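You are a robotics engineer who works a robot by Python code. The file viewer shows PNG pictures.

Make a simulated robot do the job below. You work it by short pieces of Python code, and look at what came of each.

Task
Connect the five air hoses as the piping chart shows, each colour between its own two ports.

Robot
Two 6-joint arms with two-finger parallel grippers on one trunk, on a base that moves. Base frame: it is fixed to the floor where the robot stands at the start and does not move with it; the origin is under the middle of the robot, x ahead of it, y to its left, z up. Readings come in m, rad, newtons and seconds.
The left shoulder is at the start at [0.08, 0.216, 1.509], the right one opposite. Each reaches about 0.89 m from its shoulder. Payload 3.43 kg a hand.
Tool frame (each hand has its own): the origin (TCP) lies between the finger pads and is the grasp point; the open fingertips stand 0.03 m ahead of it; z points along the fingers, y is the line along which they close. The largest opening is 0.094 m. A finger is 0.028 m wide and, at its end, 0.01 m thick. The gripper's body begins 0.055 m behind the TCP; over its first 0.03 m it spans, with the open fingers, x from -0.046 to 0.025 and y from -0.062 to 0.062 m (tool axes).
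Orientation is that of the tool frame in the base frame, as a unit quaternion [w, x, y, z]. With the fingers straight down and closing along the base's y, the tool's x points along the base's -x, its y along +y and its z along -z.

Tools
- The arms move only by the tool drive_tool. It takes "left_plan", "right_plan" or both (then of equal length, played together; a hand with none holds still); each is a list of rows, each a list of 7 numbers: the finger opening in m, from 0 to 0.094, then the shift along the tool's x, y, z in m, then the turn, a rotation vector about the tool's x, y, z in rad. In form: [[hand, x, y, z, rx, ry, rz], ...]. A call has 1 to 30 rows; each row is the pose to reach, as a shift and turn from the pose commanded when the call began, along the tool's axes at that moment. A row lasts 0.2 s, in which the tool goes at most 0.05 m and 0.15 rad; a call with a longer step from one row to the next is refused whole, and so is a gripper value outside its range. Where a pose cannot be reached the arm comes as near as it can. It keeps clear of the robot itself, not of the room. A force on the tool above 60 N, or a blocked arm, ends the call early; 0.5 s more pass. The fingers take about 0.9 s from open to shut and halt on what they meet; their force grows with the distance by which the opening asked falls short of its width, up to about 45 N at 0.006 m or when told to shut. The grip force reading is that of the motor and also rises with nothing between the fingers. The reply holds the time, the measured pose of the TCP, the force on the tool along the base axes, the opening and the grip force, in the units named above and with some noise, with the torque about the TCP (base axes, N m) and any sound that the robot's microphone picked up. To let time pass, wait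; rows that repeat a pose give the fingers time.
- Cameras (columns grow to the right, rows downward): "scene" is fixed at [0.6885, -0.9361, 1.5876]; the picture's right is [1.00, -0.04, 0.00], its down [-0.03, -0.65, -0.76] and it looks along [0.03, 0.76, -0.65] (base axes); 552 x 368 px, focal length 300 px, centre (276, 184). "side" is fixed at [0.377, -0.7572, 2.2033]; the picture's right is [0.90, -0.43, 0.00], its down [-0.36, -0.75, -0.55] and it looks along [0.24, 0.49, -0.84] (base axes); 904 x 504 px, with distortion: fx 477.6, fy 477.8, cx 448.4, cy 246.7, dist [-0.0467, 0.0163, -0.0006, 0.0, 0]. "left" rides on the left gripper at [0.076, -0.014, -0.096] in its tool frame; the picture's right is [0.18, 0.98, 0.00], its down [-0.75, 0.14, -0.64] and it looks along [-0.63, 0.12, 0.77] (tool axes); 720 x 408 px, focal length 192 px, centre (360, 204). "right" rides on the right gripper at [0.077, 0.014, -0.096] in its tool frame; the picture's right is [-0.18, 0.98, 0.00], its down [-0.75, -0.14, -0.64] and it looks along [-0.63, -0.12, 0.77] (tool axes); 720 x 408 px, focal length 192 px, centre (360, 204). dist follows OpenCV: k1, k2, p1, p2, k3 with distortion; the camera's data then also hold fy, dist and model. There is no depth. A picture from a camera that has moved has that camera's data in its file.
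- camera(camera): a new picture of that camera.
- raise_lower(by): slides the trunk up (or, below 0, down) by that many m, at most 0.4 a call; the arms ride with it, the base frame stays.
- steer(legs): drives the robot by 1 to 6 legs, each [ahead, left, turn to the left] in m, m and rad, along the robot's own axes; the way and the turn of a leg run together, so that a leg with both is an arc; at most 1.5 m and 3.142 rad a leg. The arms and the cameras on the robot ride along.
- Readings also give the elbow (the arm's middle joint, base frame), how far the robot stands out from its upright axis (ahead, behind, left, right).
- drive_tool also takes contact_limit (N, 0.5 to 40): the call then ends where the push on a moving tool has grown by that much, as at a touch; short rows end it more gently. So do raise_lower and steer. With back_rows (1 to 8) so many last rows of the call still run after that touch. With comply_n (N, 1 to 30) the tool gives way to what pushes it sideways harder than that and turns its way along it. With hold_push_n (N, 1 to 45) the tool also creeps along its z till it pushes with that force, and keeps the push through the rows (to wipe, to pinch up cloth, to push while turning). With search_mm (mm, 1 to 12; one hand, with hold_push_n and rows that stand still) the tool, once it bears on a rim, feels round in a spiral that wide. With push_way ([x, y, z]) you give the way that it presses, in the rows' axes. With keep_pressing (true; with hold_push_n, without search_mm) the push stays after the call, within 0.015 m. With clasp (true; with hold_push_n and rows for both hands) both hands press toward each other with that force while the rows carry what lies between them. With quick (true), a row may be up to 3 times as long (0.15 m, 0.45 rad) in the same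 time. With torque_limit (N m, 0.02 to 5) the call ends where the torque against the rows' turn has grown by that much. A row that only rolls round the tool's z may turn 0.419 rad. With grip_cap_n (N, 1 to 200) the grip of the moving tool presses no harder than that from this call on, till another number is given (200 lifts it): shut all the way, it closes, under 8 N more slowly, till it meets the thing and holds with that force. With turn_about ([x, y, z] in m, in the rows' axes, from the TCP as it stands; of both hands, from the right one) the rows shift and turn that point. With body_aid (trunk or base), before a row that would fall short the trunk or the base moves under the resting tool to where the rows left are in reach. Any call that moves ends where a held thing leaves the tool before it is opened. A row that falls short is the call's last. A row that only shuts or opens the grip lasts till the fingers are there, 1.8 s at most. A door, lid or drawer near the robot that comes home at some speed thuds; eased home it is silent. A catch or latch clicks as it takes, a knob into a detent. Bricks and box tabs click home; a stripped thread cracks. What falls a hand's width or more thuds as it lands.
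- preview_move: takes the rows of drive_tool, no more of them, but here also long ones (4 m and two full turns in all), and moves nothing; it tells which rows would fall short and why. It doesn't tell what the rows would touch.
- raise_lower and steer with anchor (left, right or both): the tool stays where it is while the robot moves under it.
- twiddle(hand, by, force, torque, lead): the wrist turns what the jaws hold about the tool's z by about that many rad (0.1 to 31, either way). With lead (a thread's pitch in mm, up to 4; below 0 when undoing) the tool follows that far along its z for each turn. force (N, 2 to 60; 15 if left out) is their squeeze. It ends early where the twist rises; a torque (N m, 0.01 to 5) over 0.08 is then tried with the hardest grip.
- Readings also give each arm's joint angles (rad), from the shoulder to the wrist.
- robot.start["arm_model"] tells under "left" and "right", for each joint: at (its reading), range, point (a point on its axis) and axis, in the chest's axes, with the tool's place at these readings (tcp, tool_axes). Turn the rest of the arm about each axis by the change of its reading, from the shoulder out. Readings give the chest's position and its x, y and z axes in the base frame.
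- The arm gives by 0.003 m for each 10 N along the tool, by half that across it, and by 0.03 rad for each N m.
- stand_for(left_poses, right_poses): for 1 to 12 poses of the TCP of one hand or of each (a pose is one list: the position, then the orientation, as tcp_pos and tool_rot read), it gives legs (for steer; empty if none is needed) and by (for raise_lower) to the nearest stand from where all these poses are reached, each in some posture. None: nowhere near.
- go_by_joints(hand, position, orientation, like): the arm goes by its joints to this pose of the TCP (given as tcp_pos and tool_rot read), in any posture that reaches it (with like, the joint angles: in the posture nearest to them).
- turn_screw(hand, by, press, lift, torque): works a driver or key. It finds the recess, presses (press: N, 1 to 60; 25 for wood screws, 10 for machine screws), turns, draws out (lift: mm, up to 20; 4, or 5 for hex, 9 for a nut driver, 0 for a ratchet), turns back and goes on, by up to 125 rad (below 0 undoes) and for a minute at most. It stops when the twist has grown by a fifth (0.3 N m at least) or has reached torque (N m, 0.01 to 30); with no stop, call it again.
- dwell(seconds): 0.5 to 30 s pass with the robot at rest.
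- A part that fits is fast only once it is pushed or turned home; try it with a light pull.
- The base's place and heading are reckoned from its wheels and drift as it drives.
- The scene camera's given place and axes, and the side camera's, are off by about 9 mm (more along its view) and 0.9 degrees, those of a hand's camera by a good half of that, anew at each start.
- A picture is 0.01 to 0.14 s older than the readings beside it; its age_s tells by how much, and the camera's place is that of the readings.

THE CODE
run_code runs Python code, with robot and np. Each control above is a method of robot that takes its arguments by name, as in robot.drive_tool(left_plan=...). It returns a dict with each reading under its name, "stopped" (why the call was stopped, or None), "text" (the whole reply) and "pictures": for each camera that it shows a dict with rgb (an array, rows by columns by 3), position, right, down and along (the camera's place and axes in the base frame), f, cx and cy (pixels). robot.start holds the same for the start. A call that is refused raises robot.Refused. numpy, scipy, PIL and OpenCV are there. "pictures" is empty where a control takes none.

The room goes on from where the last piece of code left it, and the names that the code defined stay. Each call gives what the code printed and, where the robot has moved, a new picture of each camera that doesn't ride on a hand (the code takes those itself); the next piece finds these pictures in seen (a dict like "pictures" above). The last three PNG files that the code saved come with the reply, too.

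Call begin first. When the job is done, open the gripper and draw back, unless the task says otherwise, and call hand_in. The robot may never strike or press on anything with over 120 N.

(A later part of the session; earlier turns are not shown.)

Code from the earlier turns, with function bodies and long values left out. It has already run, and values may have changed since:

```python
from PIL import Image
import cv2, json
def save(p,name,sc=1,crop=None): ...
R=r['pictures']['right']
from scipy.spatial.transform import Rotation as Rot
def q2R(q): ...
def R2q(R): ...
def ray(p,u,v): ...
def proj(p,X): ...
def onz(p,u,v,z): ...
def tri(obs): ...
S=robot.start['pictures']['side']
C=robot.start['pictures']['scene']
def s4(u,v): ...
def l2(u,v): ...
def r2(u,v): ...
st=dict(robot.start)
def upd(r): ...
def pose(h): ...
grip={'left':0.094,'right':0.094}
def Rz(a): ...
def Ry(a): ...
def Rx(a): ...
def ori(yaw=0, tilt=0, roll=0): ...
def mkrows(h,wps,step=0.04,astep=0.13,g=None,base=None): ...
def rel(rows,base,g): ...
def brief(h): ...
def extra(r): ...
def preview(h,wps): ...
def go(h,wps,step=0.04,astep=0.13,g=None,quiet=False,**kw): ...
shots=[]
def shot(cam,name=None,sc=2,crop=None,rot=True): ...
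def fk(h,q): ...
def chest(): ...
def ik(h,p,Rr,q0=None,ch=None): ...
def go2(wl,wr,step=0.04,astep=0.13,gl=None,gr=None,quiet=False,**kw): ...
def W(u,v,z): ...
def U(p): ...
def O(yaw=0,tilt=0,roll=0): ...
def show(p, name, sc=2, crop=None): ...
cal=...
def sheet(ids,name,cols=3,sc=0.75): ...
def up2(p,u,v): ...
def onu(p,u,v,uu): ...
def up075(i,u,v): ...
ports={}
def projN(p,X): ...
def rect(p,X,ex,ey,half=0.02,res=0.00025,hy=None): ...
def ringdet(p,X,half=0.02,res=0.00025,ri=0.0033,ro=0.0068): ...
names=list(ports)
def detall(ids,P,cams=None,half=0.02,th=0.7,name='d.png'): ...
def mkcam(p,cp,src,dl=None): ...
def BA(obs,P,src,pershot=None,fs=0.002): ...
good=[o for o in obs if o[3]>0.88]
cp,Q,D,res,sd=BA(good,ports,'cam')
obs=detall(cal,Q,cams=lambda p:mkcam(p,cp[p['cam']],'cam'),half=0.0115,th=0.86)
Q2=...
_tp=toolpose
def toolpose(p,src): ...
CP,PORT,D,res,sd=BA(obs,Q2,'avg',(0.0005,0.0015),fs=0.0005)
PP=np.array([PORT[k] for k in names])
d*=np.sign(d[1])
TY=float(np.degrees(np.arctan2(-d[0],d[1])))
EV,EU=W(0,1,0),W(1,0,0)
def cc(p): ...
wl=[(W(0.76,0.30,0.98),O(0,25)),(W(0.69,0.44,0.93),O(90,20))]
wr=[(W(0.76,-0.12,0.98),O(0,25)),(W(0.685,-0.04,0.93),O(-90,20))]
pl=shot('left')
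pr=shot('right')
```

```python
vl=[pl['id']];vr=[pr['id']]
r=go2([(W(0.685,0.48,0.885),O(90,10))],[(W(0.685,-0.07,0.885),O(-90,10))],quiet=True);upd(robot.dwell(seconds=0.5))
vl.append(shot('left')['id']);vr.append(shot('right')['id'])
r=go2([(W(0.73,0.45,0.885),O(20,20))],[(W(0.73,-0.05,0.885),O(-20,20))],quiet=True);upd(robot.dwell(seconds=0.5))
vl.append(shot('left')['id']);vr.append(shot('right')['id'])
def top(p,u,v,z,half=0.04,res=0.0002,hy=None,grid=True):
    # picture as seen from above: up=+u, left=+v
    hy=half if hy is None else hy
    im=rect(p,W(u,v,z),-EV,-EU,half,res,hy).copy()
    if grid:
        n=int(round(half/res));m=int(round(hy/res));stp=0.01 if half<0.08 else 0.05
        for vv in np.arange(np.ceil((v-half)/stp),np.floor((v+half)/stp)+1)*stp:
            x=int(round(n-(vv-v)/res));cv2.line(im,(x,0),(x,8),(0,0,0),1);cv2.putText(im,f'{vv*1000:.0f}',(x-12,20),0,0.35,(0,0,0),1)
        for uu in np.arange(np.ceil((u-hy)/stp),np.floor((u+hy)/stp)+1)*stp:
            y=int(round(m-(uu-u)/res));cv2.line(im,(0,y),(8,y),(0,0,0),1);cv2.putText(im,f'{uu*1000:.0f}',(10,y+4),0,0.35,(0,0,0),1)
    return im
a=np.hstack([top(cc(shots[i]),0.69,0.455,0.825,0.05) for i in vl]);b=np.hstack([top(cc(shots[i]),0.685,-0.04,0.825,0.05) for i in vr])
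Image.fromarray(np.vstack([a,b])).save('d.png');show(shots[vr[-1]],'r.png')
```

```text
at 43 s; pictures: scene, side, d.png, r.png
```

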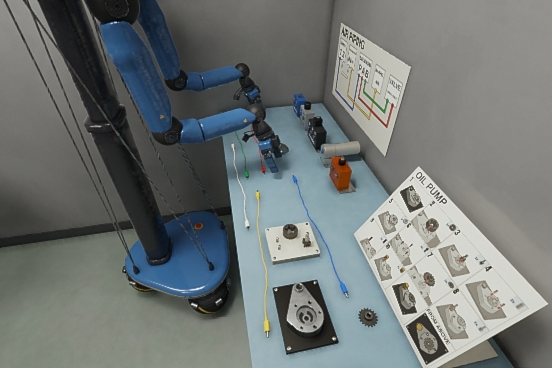

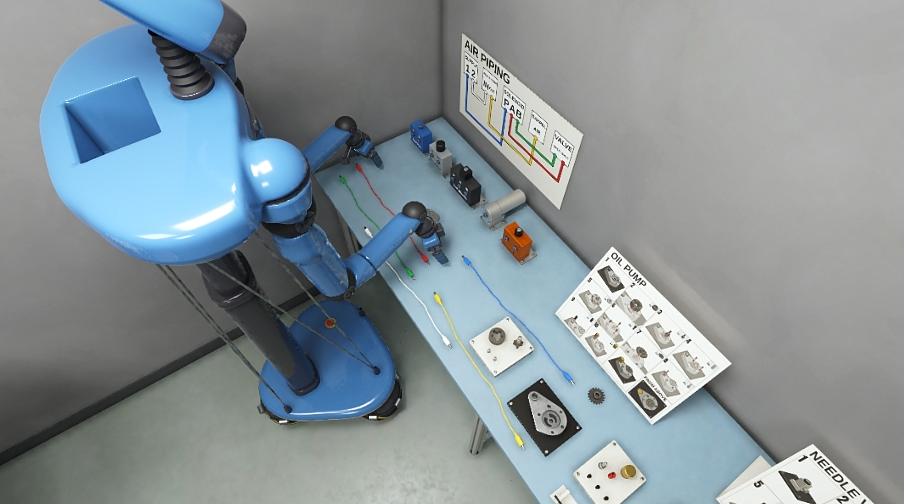

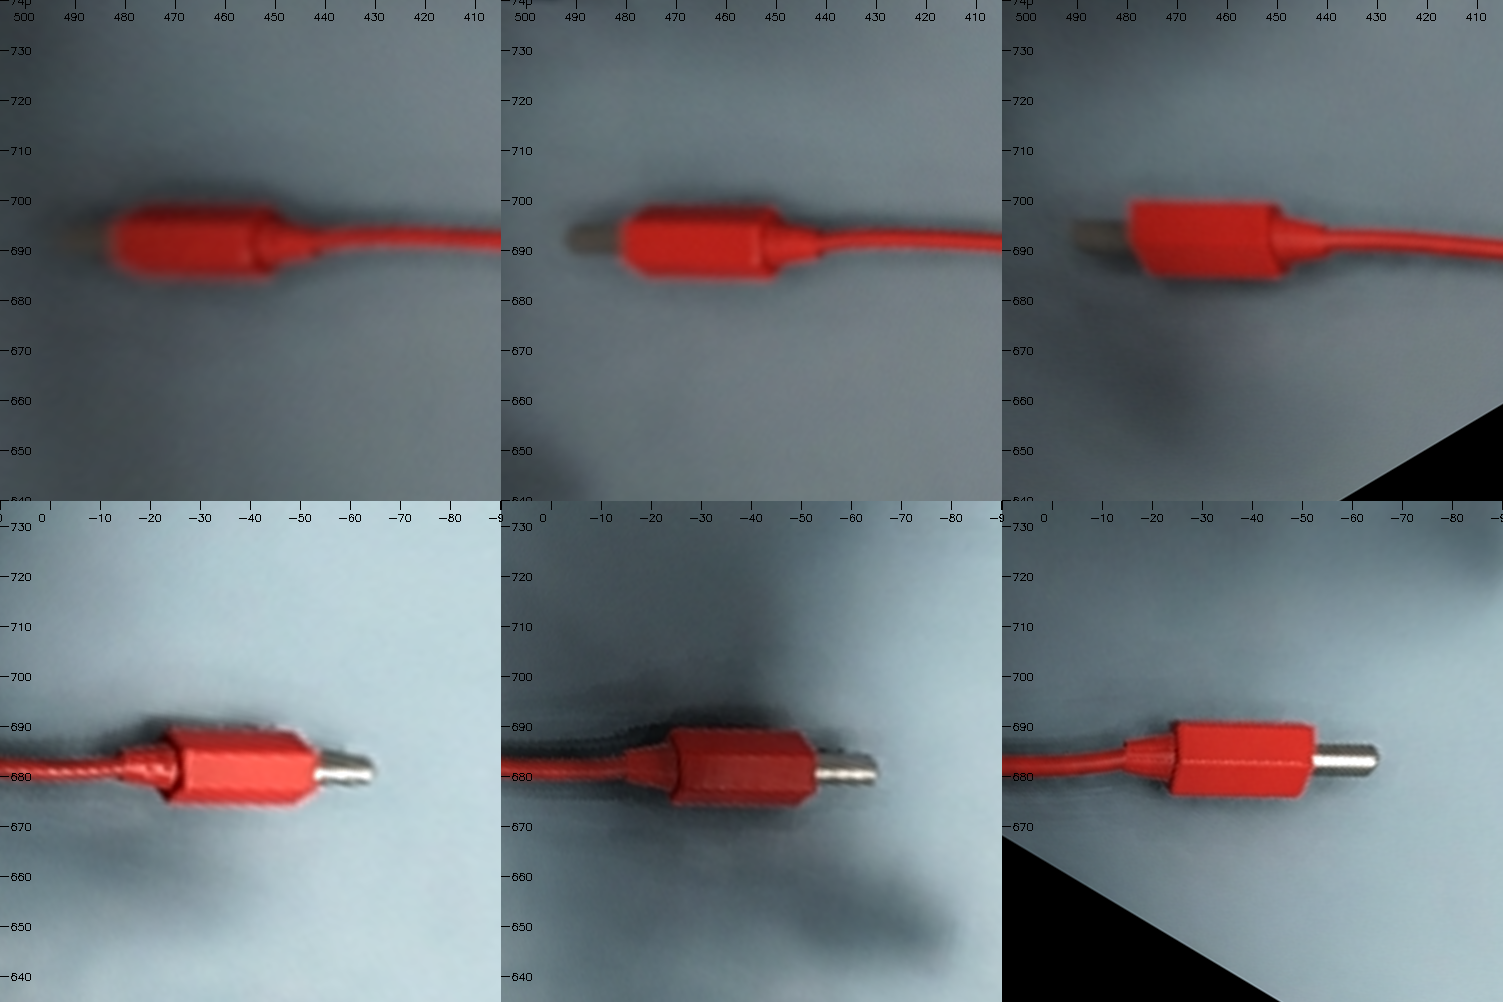

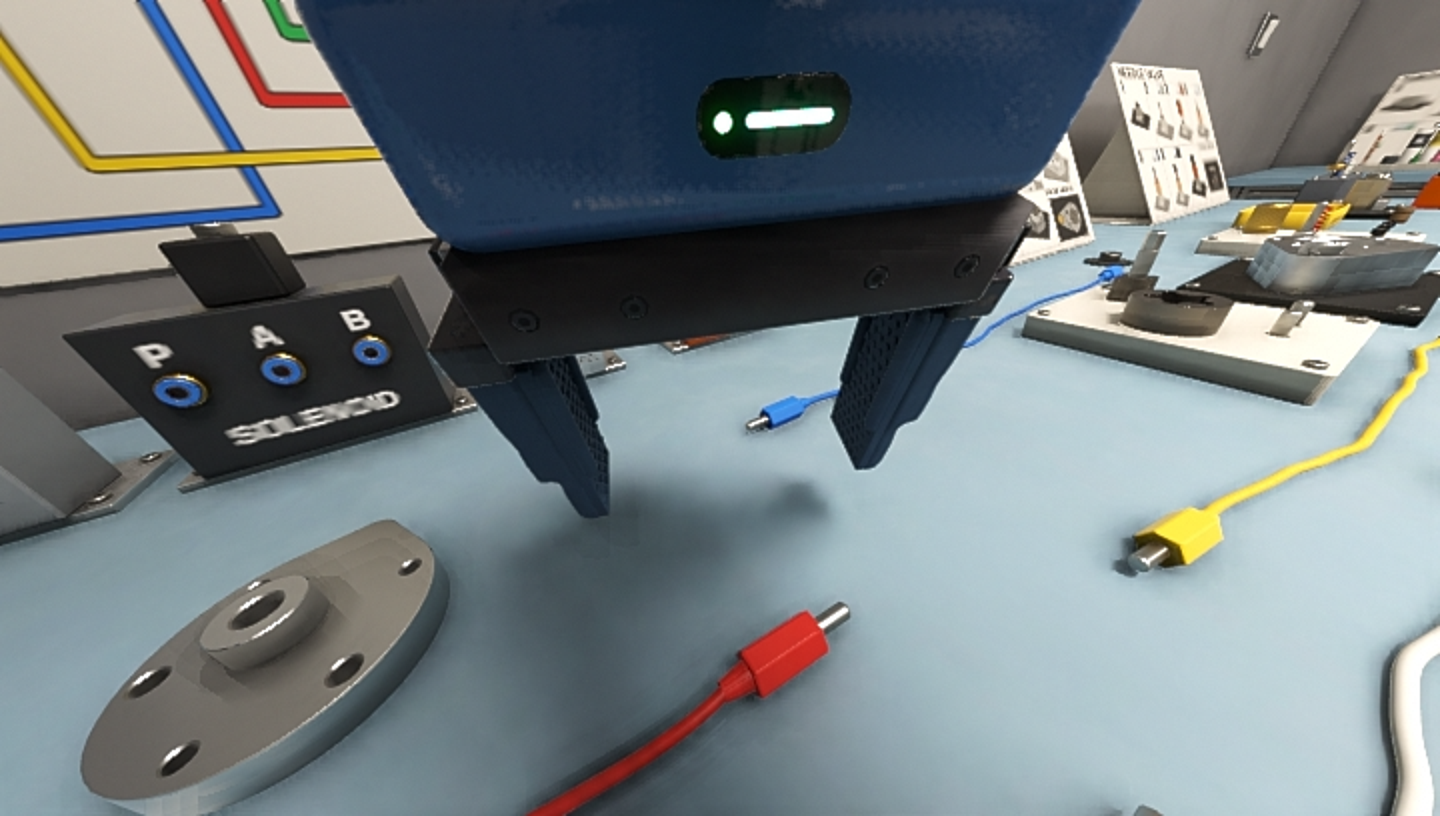

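```python
from scipy.optimize import minimize
from scipy.spatial import ConvexHull
def feat(rgb,col):
    im=rgb.astype(np.float32);r,g,b=im[...,0],im[...,1],im[...,2];s=r+g+b+60
    return {'red':(r-g)/s,'green':(g-(r+b)/2)/s,'yellow':((r+g)/2-b)/s,'blue':(b-r)/s,'white':(r-0.75*b)/255}[col]
PL=dict(hl=0.013,rc=0.0075,stem=0.014)
def frame(a):
    a=a/np.linalg.norm(a);e1=np.cross([0,0,1.],a);e1/=np.linalg.norm(e1);return a,e1,np.cross(a,e1)
def plugparts(c,a,roll=0,hl=None,rc=None):
    hl=hl or PL['hl'];rc=rc or PL['rc'];a,e1,e2=frame(a)
    def ring(x,r,n,ph=0):
        t=np.arange(n)*2*np.pi/n+ph;return c+a*x+r*(np.cos(t)[:,None]*e1+np.sin(t)[:,None]*e2)
    return [np.vstack([ring(hl,rc,6,roll),ring(-hl,rc,6,roll)]),np.vstack([ring(-hl,.0043,12),ring(-hl-.010,.003,12)]),np.vstack([ring(-hl-.01,.002,8),ring(-hl-.022,.002,8)]),np.vstack([ring(hl,.003,12),ring(hl+PL['stem']-.001,.003,12),ring(hl+PL['stem'],.002,12)])]
def sdf(P2,G):
    e=ConvexHull(P2).equations;return (G@e[:,:2].T+e[:,2]).max(-1)
def fitplug(cams,col,u,v,yaw,z=0.827,free=(0,1,2),verbose=True):
    x0=np.array([u,v,yaw,z,PL['hl'],PL['rc']]);scl=np.array([.002,.002,4,.002,.001,.001])
    def geo(x): return W(x[0],x[1],x[3]),Rz(x[2])@EU
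    for it,(mg,bl) in enumerate(((12,2.0),(6,0.6))):
        data=[]
        for p in cams:
            c,a=geo(x0);P2=projN(p,np.vstack(plugparts(c,a)[:2]))
            lo=np.maximum(P2.min(0)-mg-2,0).astype(int);hi=np.minimum(P2.max(0)+mg+2,[719,407]).astype(int)
            G=np.stack(np.meshgrid(np.arange(lo[0],hi[0]+1),np.arange(lo[1],hi[1]+1)),-1).reshape(-1,2)
            G=G[sdf(P2,G.astype(float))<mg];F=feat(p['rgb'],col)[G[:,1],G[:,0]];data.append((p,G.astype(float),F))
        def cost(y):
            x=x0.copy();x[list(free)]+=y*scl[list(free)];c,a=geo(x);ps=plugparts(c,a,0,x[4],x[5]);t=0
            for p,G,F in data:
                d=np.min([sdf(projN(p,q),G) for q in ps[:3]],0);m=1/(1+np.exp(np.clip(d/(bl*(1 if p['cam']=='left' else .7)),-30,30)))
                t+=1-np.corrcoef(m,F)[0,1]
            return t/len(data)
        n=len(free);s=minimize(cost,np.zeros(n),method='Nelder-Mead',options=dict(initial_simplex=np.vstack([np.zeros(n),np.eye(n)]),xatol=0.01,fatol=1e-5))
        x0[list(free)]+=s.x*scl[list(free)]
    if verbose: print(col,x0,'ncc',round(1-s.fun,3))
    return x0
def overlay(p,c,a,roll=0,half=40,sc=6,draw=True):
    uv=projN(p,c);x0,y0=int(uv[0])-half,int(uv[1])-half
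    M=np.array([[sc,0,-x0*sc],[0,sc,-y0*sc]],float)
    im=cv2.warpAffine(p['rgb'],M,(2*half*sc,2*half*sc),flags=cv2.INTER_CUBIC)
    if draw:
        for k,q in enumerate(plugparts(c,a,roll)):
            if k==2: continue
            P2=(projN(p,q)-[x0,y0])*sc;hh=P2[ConvexHull(P2).vertices]
            cv2.polylines(im,[np.round(hh*16).astype(np.int32)],True,(255,0,255),1,cv2.LINE_AA,4)
    return im[::-1,::-1]
xl=fitplug([cc(shots[i]) for i in vl],'red',0.692,0.464,90,free=(0,1,2,3,4,5))
xr=fitplug([cc(shots[i]) for i in vr],'red',0.682,-0.038,-90,free=(0,1,2,3,4,5))
Image.fromarray(np.vstack([np.hstack([overlay(cc(shots[i]),W(x[0],x[1],x[3]),Rz(x[2])@EU) for i in vv]) for x,vv in((xl,vl),(xr,vr))])).save('d.png')
```

```text
red [ 0.6917  0.4631 90.0241  0.8256  0.0125  0.0072] ncc 0.984
red [  0.6822  -0.0356 -90.406    0.8278   0.0124   0.0072] ncc 0.97
at 43 s; pictures: d.png
```

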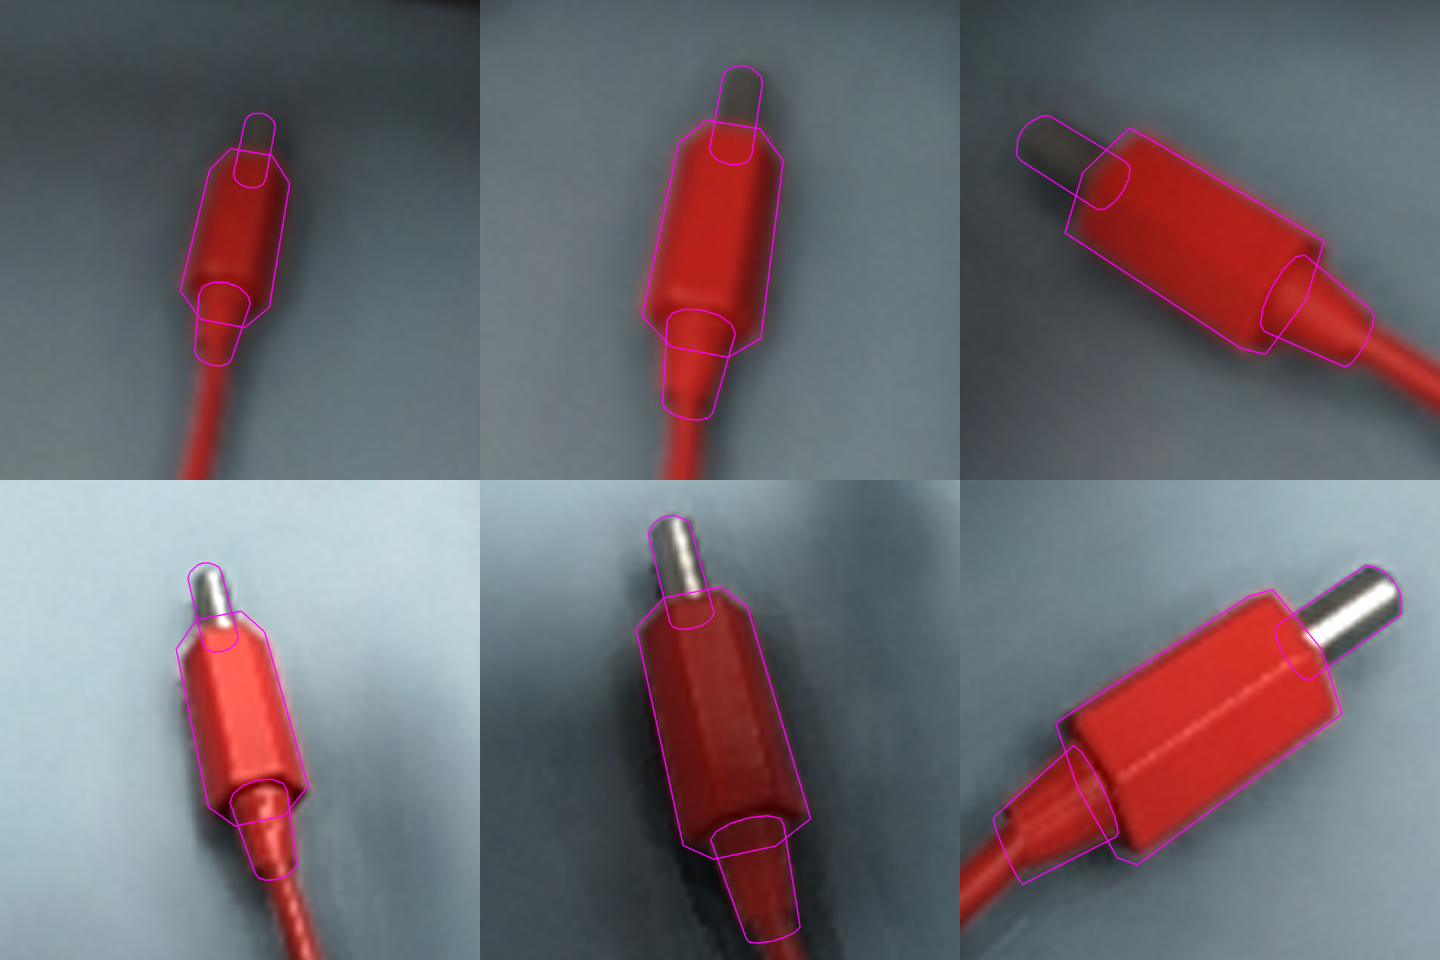

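```python
PL['hl']=0.0125;PL['rc']=0.0071
print('estop',tri([(S,291,367),(C,157,243)]))
for uv in[(345,468),(356,440),(348,400),(325,350),(300,328),(210,450)]: print('base edge',uv,onz(S,*uv,0.05),onz(S,*uv,0.2))
print('leg',U(onz(S,474,452,0.0)),U(onz(S,362,280,0.0)),U(onz(R,645/2,255/2,0)),U(onz(R,368/2,362/2,0)),U(onz(R,1045/2,108/2,0)))
p=cc(shots[27]);print('cart wheel',U(onz(p,(1440-1118)/2,(816-442)/2,0)))
p=cc(shots[26]);print('left wall foot',U(onz(p,(1440-130)/2,(816-660)/2,0.05)),'table corner',U(onz(p,(1440-527)/2,(816-439)/2,0.82)))
print('base now',U(list(st['robot x, y, heading'][:2])+[0]),np.degrees(st['robot x, y, heading'][2]))
for nm,uv in dict(blueL=(467,261),blueR=(568,378),yelL=(437,298),yelR=(519,441),whR=(446,341),whL=(368,232),redR=(425,258),sprocket=(596,396),card1=(556,313),card2=(653,423)).items(): print(nm,U(onz(S,*uv,0.826)))
big=top(S,0.78,-0.1,0.826,0.7,0.001,0.35);Image.fromarray(big).save('d.png')
```

```text
estop (array([0.0744, 0.1345, 0.2592]), [array([ 0.6, -1.1]), array([-0.8,  0.5])])
base edge (345, 468) [ 0.1209 -0.2953  0.05  ] [ 0.1388 -0.3274  0.2   ]
base edge (356, 440) [ 0.2011 -0.2095  0.05  ] [ 0.2134 -0.2476  0.2   ]
base edge (348, 400) [ 0.2276 -0.0325  0.05  ] [ 0.238 -0.083  0.2  ]
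base edge (325, 350) [0.2077 0.238  0.05  ] [0.2195 0.1687 0.2   ]
base edge (300, 328) [0.1321 0.3987 0.05  ] [0.1491 0.3182 0.2   ]
base edge (210, 450) [-0.38    0.0185  0.05  ] [-0.3273 -0.0356  0.2   ]
leg [ 0.5659 -0.5543  0.    ] [0.5763 0.4696 0.    ] [ 0.5811 -0.5429  0.    ] [ 0.5934 -1.5858  0.    ] [0.5843 0.4529 0.    ]
cart wheel [-0.9817 -0.9013  0.    ]
left wall foot [-0.5717  0.5448  0.05  ] table corner [0.5305 0.5391 0.82  ]
base now [0.2401 0.0789 0.    ] 7.734930234266114
blueL [ 0.7875 -0.1429  0.826 ]
blueR [ 0.7994 -0.6383  0.826 ]
yelL [ 0.6267 -0.2024  0.826 ]
yelR [ 0.5702 -0.6947  0.826 ]
whR [ 0.5683 -0.3404  0.826 ]
whL [0.5687 0.1505 0.826 ]
redR [ 0.6766 -0.053   0.826 ]
sprocket [ 0.8306 -0.7242  0.826 ]
card1 [ 0.9088 -0.4591  0.826 ]
card2 [ 0.9103 -0.8719  0.826 ]
at 43 s; pictures: d.png
```

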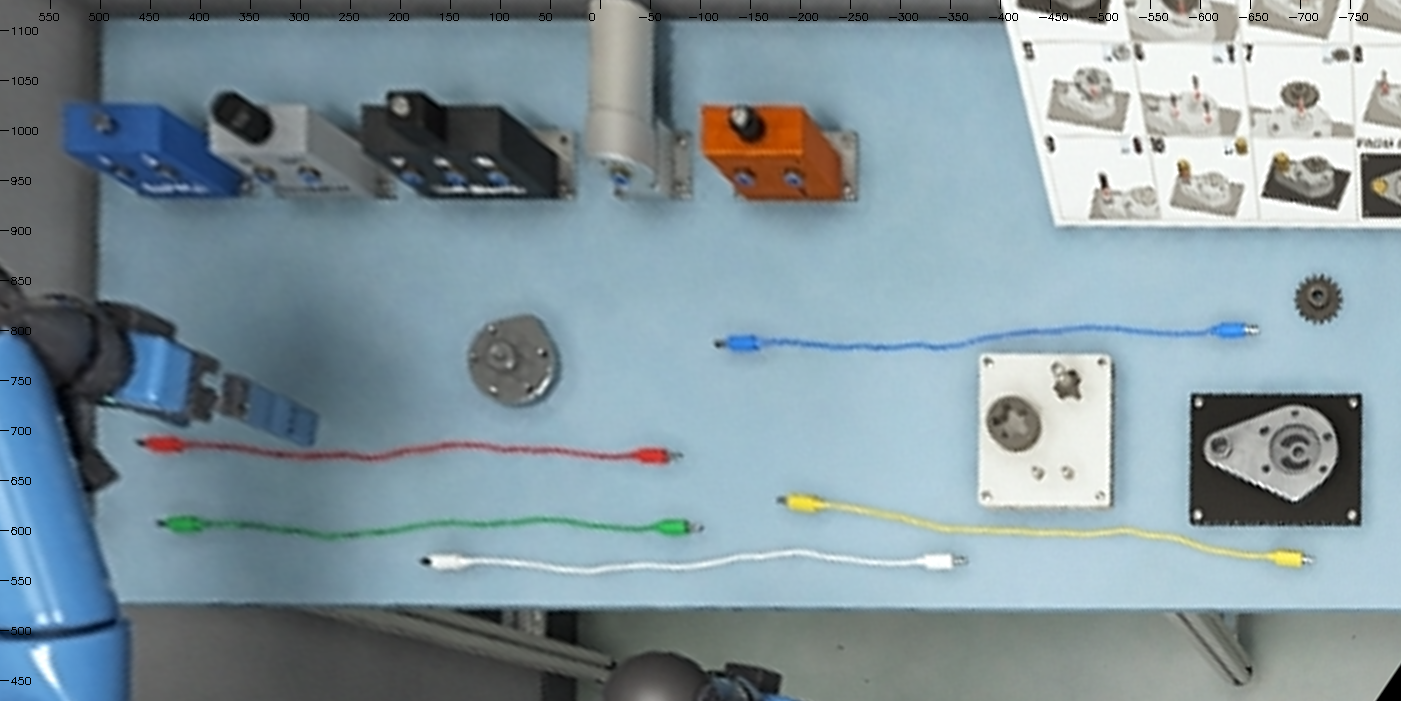

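```python
def base():
    x,y,th=st['robot x, y, heading'];return U([x,y,0])[:2],np.degrees(th)-TY
def drive_to(u,v,**kw):
    b,th=base();d=Rz(-th)@np.array([u-b[0],v-b[1],0])
    legs=[[float(d[0]),float(d[1]),0.0]]
    if abs(th)>0.6: legs.append([0,0,float(-np.radians(th))])
    r=upd(robot.steer(legs=legs,**kw));print('steer:',r['stopped'],extra(r),base(),st['chest position']);return r
r=go2([(W(0.70,0.32,1.0),O(0,12))],[(W(0.70,-0.14,1.0),O(0,12))],gl=0.04,gr=0.04,quiet=True)
drive_to(0.28,-0.32)
TILT=8
wl=[(W(0.795,-0.105,0.92),O(90,TILT))];wr=[(W(0.805,-0.64,0.92),O(-90,TILT))]
for h,w in(('left',wl),('right',wr)):
    q=None
    for p_,R_ in w: q,e=ik(h,p_,R_,q);print(h,q,e)
    print(preview(h,w))
print(U(pose('left')[0]),U(pose('right')[0]))
```

```text
steer: None  (array([ 0.2833, -0.3335]), np.float64(0.14363669081791564)) [0.3287, -0.2893, 1.4663]
left [-0.0323  0.2132  0.      1.4823 -0.1394 -1.6988  1.5876] 3.7024469146927952e-09
every row is in reach
right [ 0.1359  0.2567  0.      1.4242 -0.14   -1.6604  1.4189] 4.24711435561984e-10
every row is in reach
[ 0.7403 -0.0848  0.9999] [ 0.7438 -0.5454  0.9994]
at 48 s; pictures: scene, side
```

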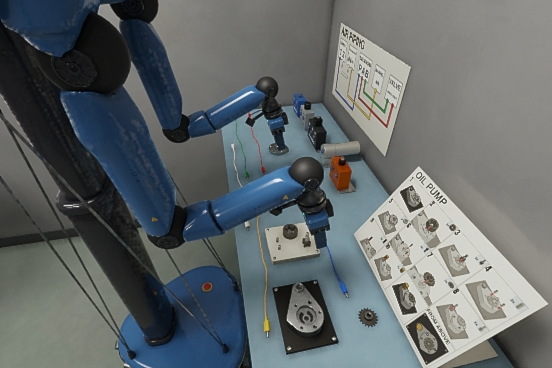

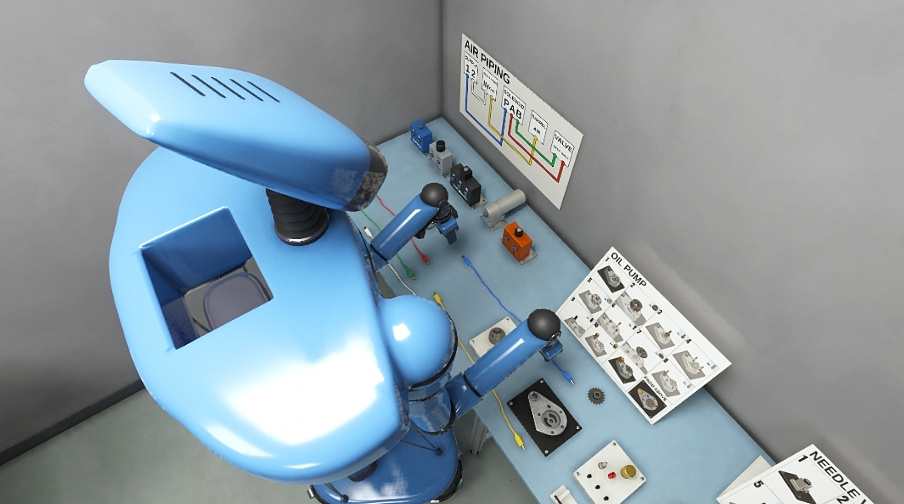

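```python
ZP=0.8265
r=go2([(W(0.795,-0.11,0.97),O(90,TILT))]+wl,[(W(0.805,-0.63,0.97),O(-90,TILT))]+wr,quiet=True)
upd(robot.dwell(seconds=0.5));pl=shot('left');pr=shot('right')
a=np.hstack([top(cc(pl),0.795,-0.124,ZP,0.06),top(cc(pr),0.805,-0.622,ZP,0.06)]);Image.fromarray(a).save('d.png');show(pl,'l.png');show(pr,'r.png')
```

```text
at 52 s; pictures: scene, side, d.png, l.png, r.png
```

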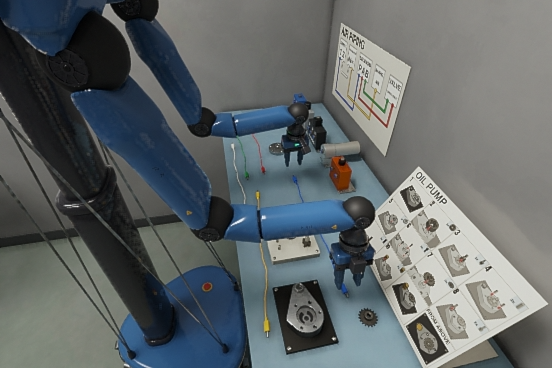

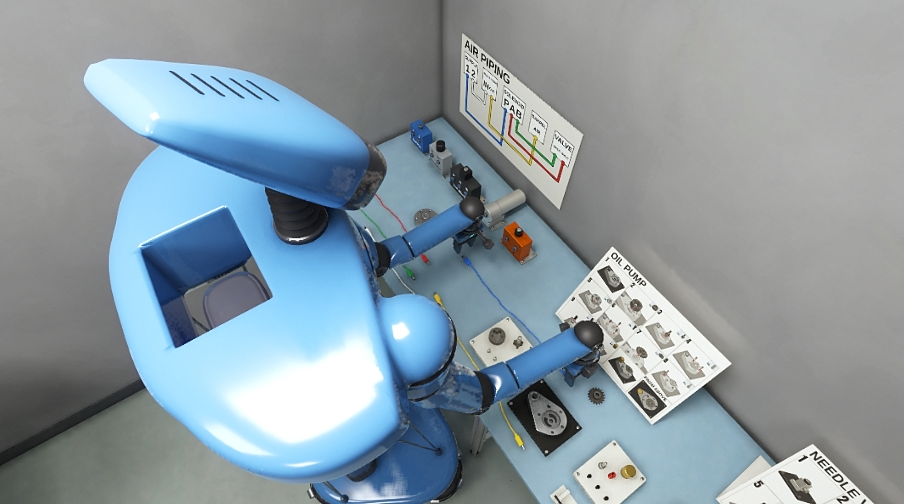

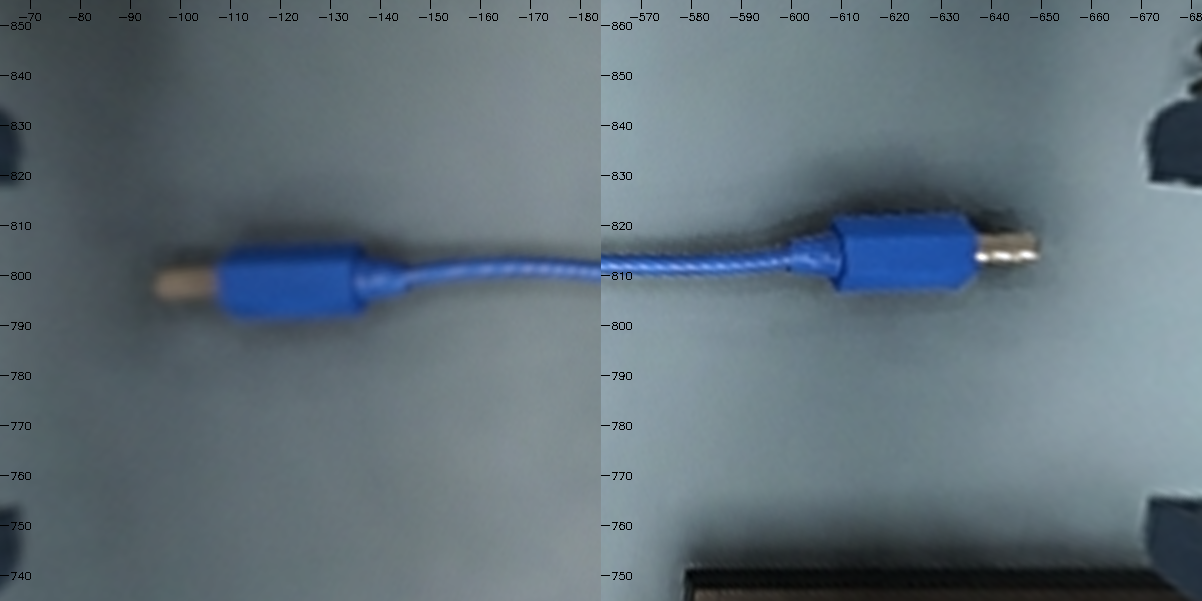

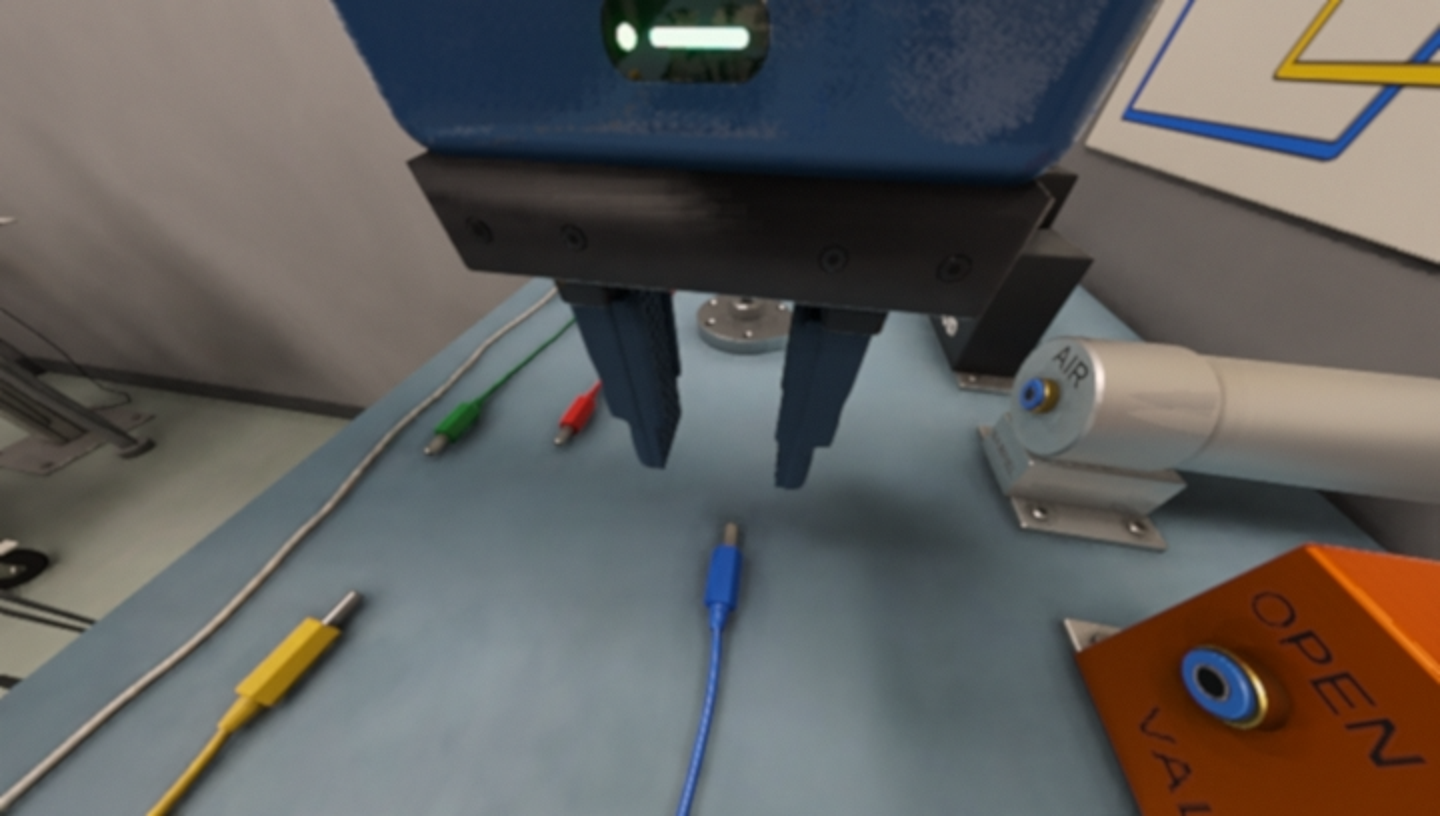

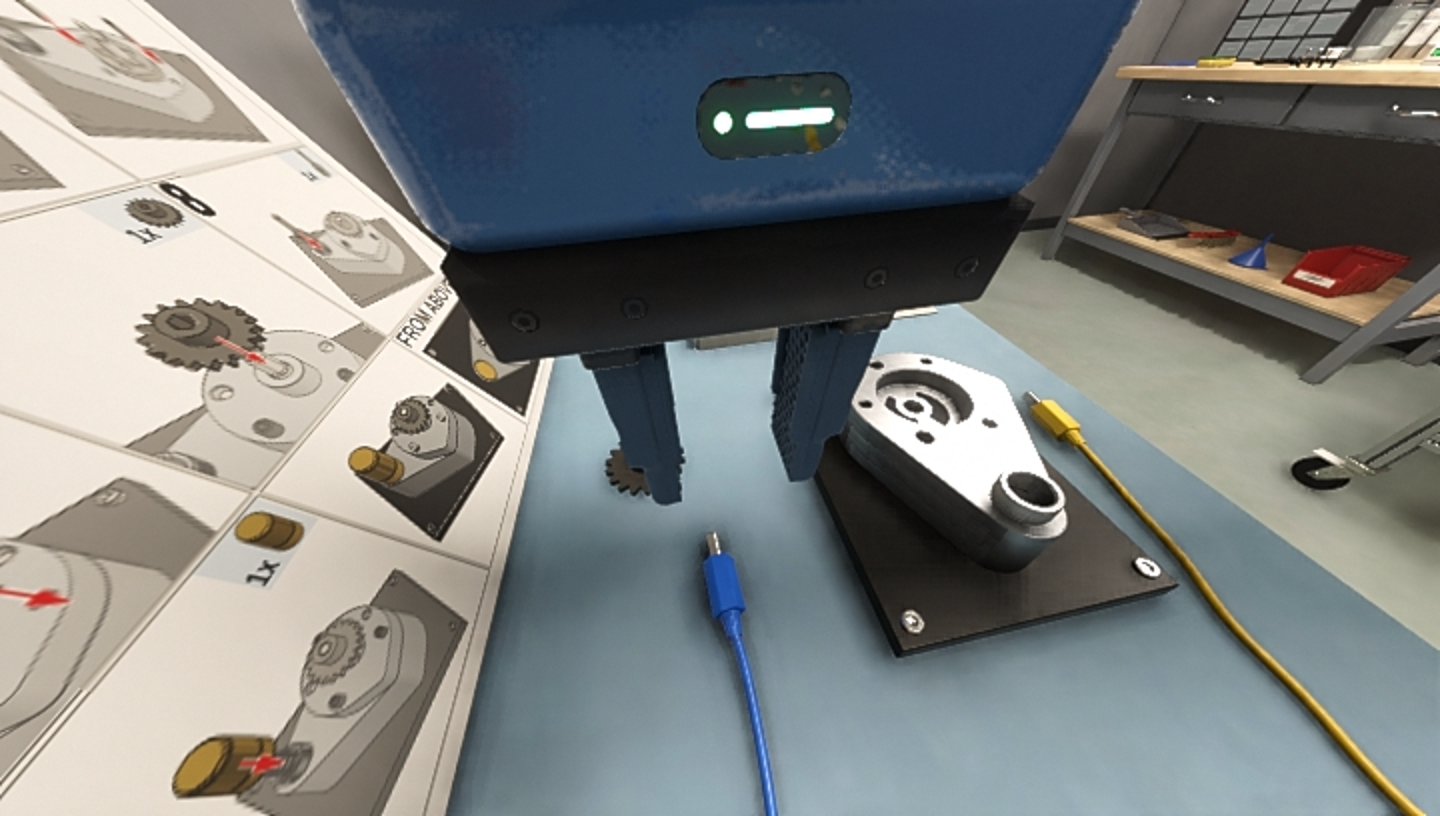

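```python
BACK=0.0045;ZT=0.8522
def grasp_pose(x,z,tilt=None):
    tilt=TILT if tilt is None else tilt
    a=Rz(x[2])@EU;c=W(x[0],x[1],ZP)
    p=c-a*BACK-a*np.tan(np.radians(tilt))*(ZT-ZP);p[2]=z
    return p,O(x[2],tilt)
xl=fitplug([cc(pl)],'blue',0.7985,-0.122,91,ZP);xr=fitplug([cc(pr)],'blue',0.8145,-0.622,-89,ZP)
r=go2([grasp_pose(xl,0.90),grasp_pose(xl,0.861)],[grasp_pose(xr,0.90),grasp_pose(xr,0.861)],step=0.02,gl=0.032,gr=0.032)
upd(robot.dwell(seconds=0.5));pl=shot('left');pr=shot('right')
xl2=fitplug([cc(pl)],'blue',*xl[:3],ZP);xr2=fitplug([cc(pr)],'blue',*xr[:3],ZP)
def ov(p,x,**k): return overlay(cc(p),W(x[0],x[1],x[3]),Rz(x[2])@EU,**k)
Image.fromarray(np.hstack([ov(pl,xl2,half=60),ov(pr,xr2,half=60)])).save('d.png')
for p,x in((pl,xl2),(pr,xr2)):
    t,Rt=cc(p)['tool'];print('plug in tool',Rt.T@(W(x[0],x[1],x[3])-t),Rt.T@Rz(x[2])@EU)
```

```text
blue [ 0.7987 -0.1234 92.7861  0.8265  0.0125  0.0071] ncc 0.975
blue [  0.8145  -0.6214 -87.3448   0.8265   0.0125   0.0071] ncc 0.965
stopped: None | left joints allow a turn about the tool's z of: [4.712, -1.222] | right joints allow a turn about the tool's z of: [1.571, -4.363]
left p [ 0.809  -0.0115  0.863 ] z [-0.027   0.1334 -0.9907] F [0.2, -0.4, 0.4] gap 0.0317 gf 0.1 q [-0.091, 0.25, 0.0, 1.251, -0.136, -1.518, 1.716]
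right p [ 0.8936 -0.4899  0.8623] z [ 0.0278 -0.139  -0.9899] F [0.0, 0.0, 0.5] gap 0.0325 gf 0.1 q [0.08, 0.283, 0.0, 1.201, -0.141, -1.468, 1.454]
blue [ 0.7987 -0.1233 91.5774  0.8265  0.0125  0.0071] ncc 0.959
blue [  0.814   -0.6225 -86.6181   0.8265   0.0125   0.0071] ncc 0.955
plug in tool [-0.0019 -0.0001  0.0368] [-0.9906 -0.0165  0.1358]
plug in tool [-0.0012  0.0019  0.0347] [-0.99    0.0115  0.1406]
at 54 s; pictures: scene, side, d.png
```

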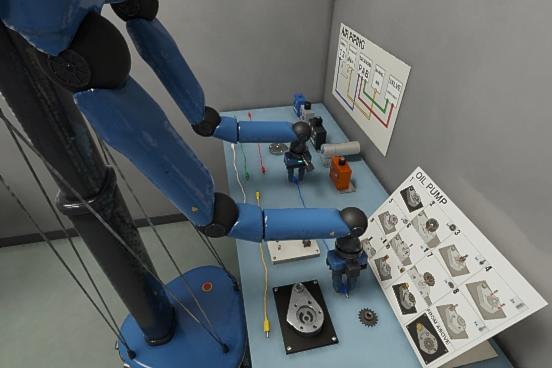

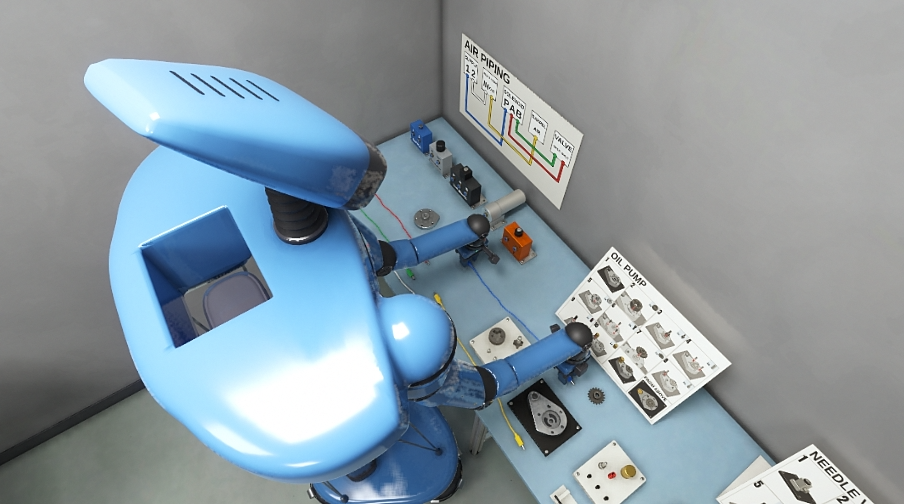

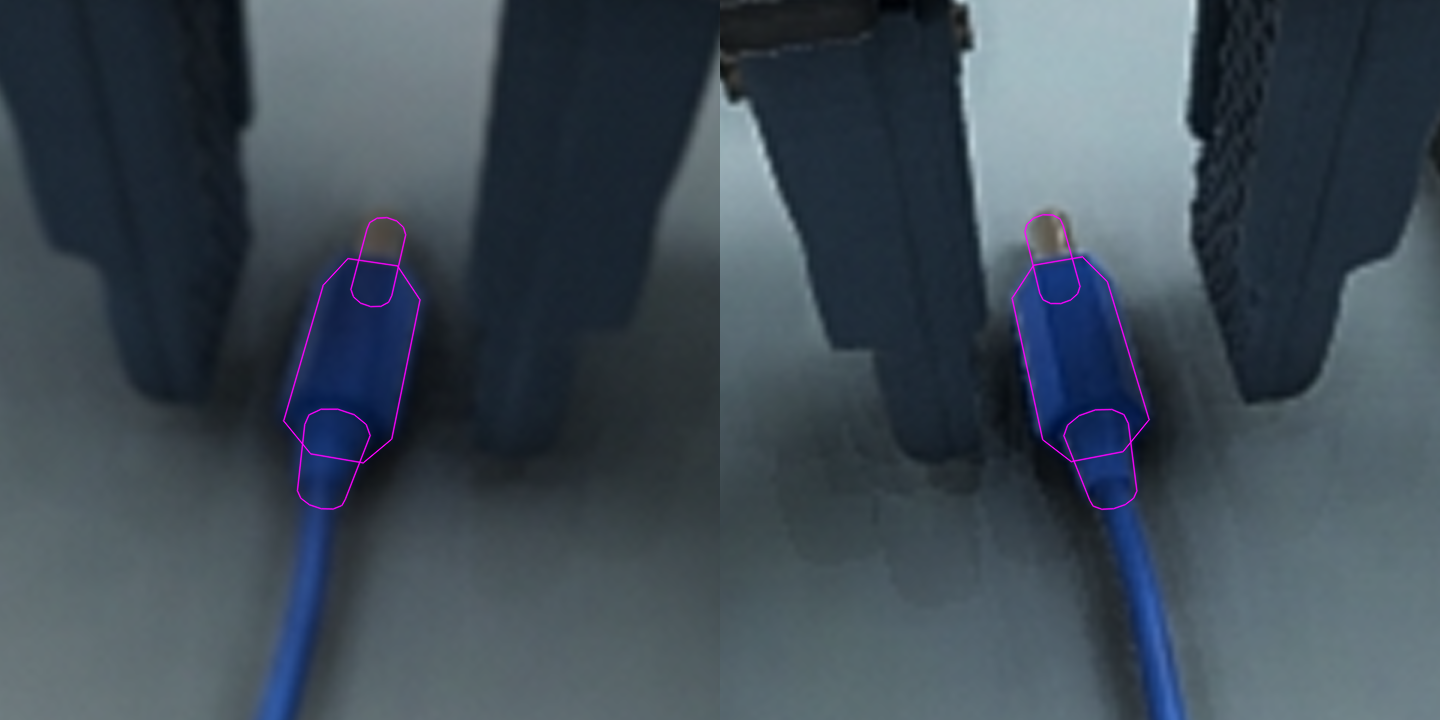

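```python
def nrows(h,d,step=0.01,rot=None,hold=0,g=None):
    if g is not None: grip[h]=g
    Rt=pose(h)[1];dl=Rt.T@np.array(d,float);rv=np.zeros(3) if rot is None else Rt.T@np.array(rot,float)
    n=max(1,int(np.ceil(max(np.linalg.norm(dl)/step,np.linalg.norm(rv)/0.1)-1e-6)))
    rows=[[float(grip[h])]+[float(x) for x in dl*i/n]+[float(x) for x in rv*i/n] for i in range(1,n+1)]
    return rows+[rows[-1]]*hold
def nudge(h,d,step=0.01,rot=None,hold=0,g=None,quiet=False,**kw):
    r=upd(robot.drive_tool(**{h+'_plan':nrows(h,d,step,rot,hold,g)},**kw))
    e=' | '.join(x for x in extra(r).split(' | ') if 'joints allow' not in x)
    if not quiet or r['stopped']: print(h,'U',U(pose(h)[0]),'F',U(st[h+'_ft_force']).round(1),'gap',st[h+'_finger_gap'],'gf',st[h+'_grip_force'],'stop',r['stopped'],e)
    return r
nudge('right',pose('right')[1][:,1]*0.0015)
for h in('left','right'):
    nudge(h,[0,0,-0.016],step=0.001,contact_limit=2.0)
    upd(robot.dwell(seconds=0.5));p=shot(h);print(U(pose(h)[0]),U(cc(p)['tool'][0]),st[h+'_ft_force'])
```

```text
right U [ 0.8132 -0.6143  0.862 ] F [ 0.3 -0.1  1. ] gap 0.0325 gf 0.1 stop None 
left U [ 0.7991 -0.1297  0.8506] F [ 0.2 -0.1  1.3] gap 0.0317 gf 0.1 stop stopped in row 12 (left hand): the force on the tool changed by as much as was asked; the commanded pose now lies on the row's line, as far along as the tool got stopped in row 12 (left hand): the force on the tool changed by as much as was asked; the commanded pose now lies on the row's line, as far along as the tool got
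[ 0.7991 -0.131   0.8522] [ 0.7996 -0.1307  0.8525] [-1.0, 0.3, 0.9]
right U [ 0.8124 -0.6141  0.8512] F [0.5 0.5 1.8] gap 0.0325 gf 0.1 stop stopped in row 14 (right hand): the force on the tool changed by as much as was asked; the commanded pose now lies on the row's line, as far along as the tool got stopped in row 14 (right hand): the force on the tool changed by as much as was asked; the commanded pose now lies on the row's line, as far along as the tool got
[ 0.8125 -0.6141  0.8512] [ 0.8132 -0.6142  0.8512] [0.4, -0.4, 0.9]
at 62 s; pictures: scene, side
```

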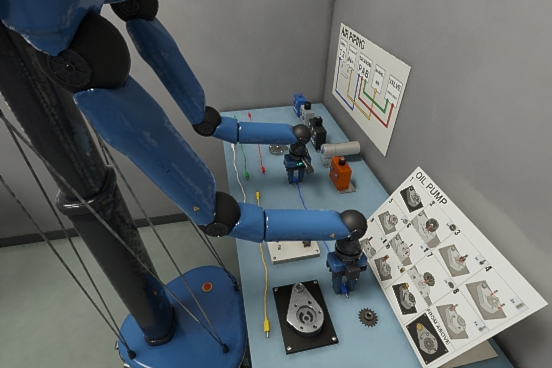

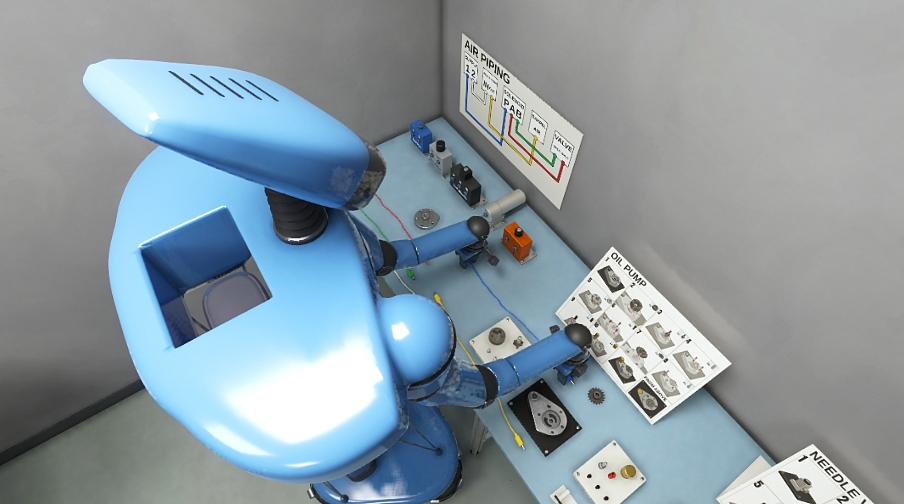

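```python
def both_nudge(dl,dr,step=0.01,hold=0,gl=None,gr=None,**kw):
    a=nrows('left',dl,step,None,hold,gl);b=nrows('right',dr,step,None,hold,gr)
    n=max(len(a),len(b));a+=[a[-1]]*(n-len(a));b+=[b[-1]]*(n-len(b))
    r=upd(robot.drive_tool(left_plan=a,right_plan=b,**kw))
    for h in('left','right'): print(h,'U',U(pose(h)[0]),'F',U(st[h+'_ft_force']).round(1),'gap',st[h+'_finger_gap'],'gf',st[h+'_grip_force'])
    print('stop',r['stopped'],' | '.join(x for x in extra(r).split(' | ') if 'joints allow' not in x))
    return r
both_nudge([0,0,0.0006],[0,0,0.0006])
pl0=shot('left');pr0=shot('right')
xl3=fitplug([cc(pl0)],'blue',*xl2[:3],ZP);xr3=fitplug([cc(pr0)],'blue',*xr2[:3],ZP)
for p,x in((pl0,xl3),(pr0,xr3)):
    t,Rt=cc(p)['tool'];print('plug in tool',Rt.T@(W(x[0],x[1],x[3])-t),Rt.T@Rz(x[2])@EU)
both_nudge([0,0,0],[0,0,0],gl=0.018,gr=0.018,hold=1)
both_nudge([0,0,0],[0,0,0],gl=0.0,gr=0.0,hold=4)
pl=shot('left');pr=shot('right')
Image.fromarray(np.hstack([ov(pl,xl3,half=60),ov(pr,xr3,half=60)])).save('d.png')
```

```text
left U [ 0.8003 -0.1306  0.8528] F [-0.4 -0.2  0. ] gap 0.0317 gf 0.0
right U [ 0.8145 -0.6143  0.8524] F [-0.5 -0.3 -1. ] gap 0.0322 gf 0.1
stop None 
blue [ 0.7998 -0.1241 91.5878  0.8265  0.0125  0.0071] ncc 0.946
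blue [  0.8149  -0.6217 -86.2345   0.8265   0.0125   0.0071] ncc 0.94
plug in tool [-0.003  -0.0003  0.0272] [-0.9905 -0.0162  0.1366]
plug in tool [-0.0037  0.0002  0.0271] [-0.9898  0.0176  0.1415]
left U [ 0.8006 -0.1307  0.8525] F [-0.6 -0.4 -0.3] gap 0.0175 gf 0.0
right U [ 0.8135 -0.6145  0.8519] F [-0.4 -0.4  1.5] gap 0.0183 gf 0.1
stop None 
left U [ 0.7995 -0.1289  0.8509] F [0.1 0.2 0.1] gap 0.0134 gf 45.0
right U [ 0.8118 -0.6137  0.8525] F [-0.4 -0.6  1.2] gap 0.0135 gf 45.0
stop None
at 65 s; pictures: scene, side, d.png
```

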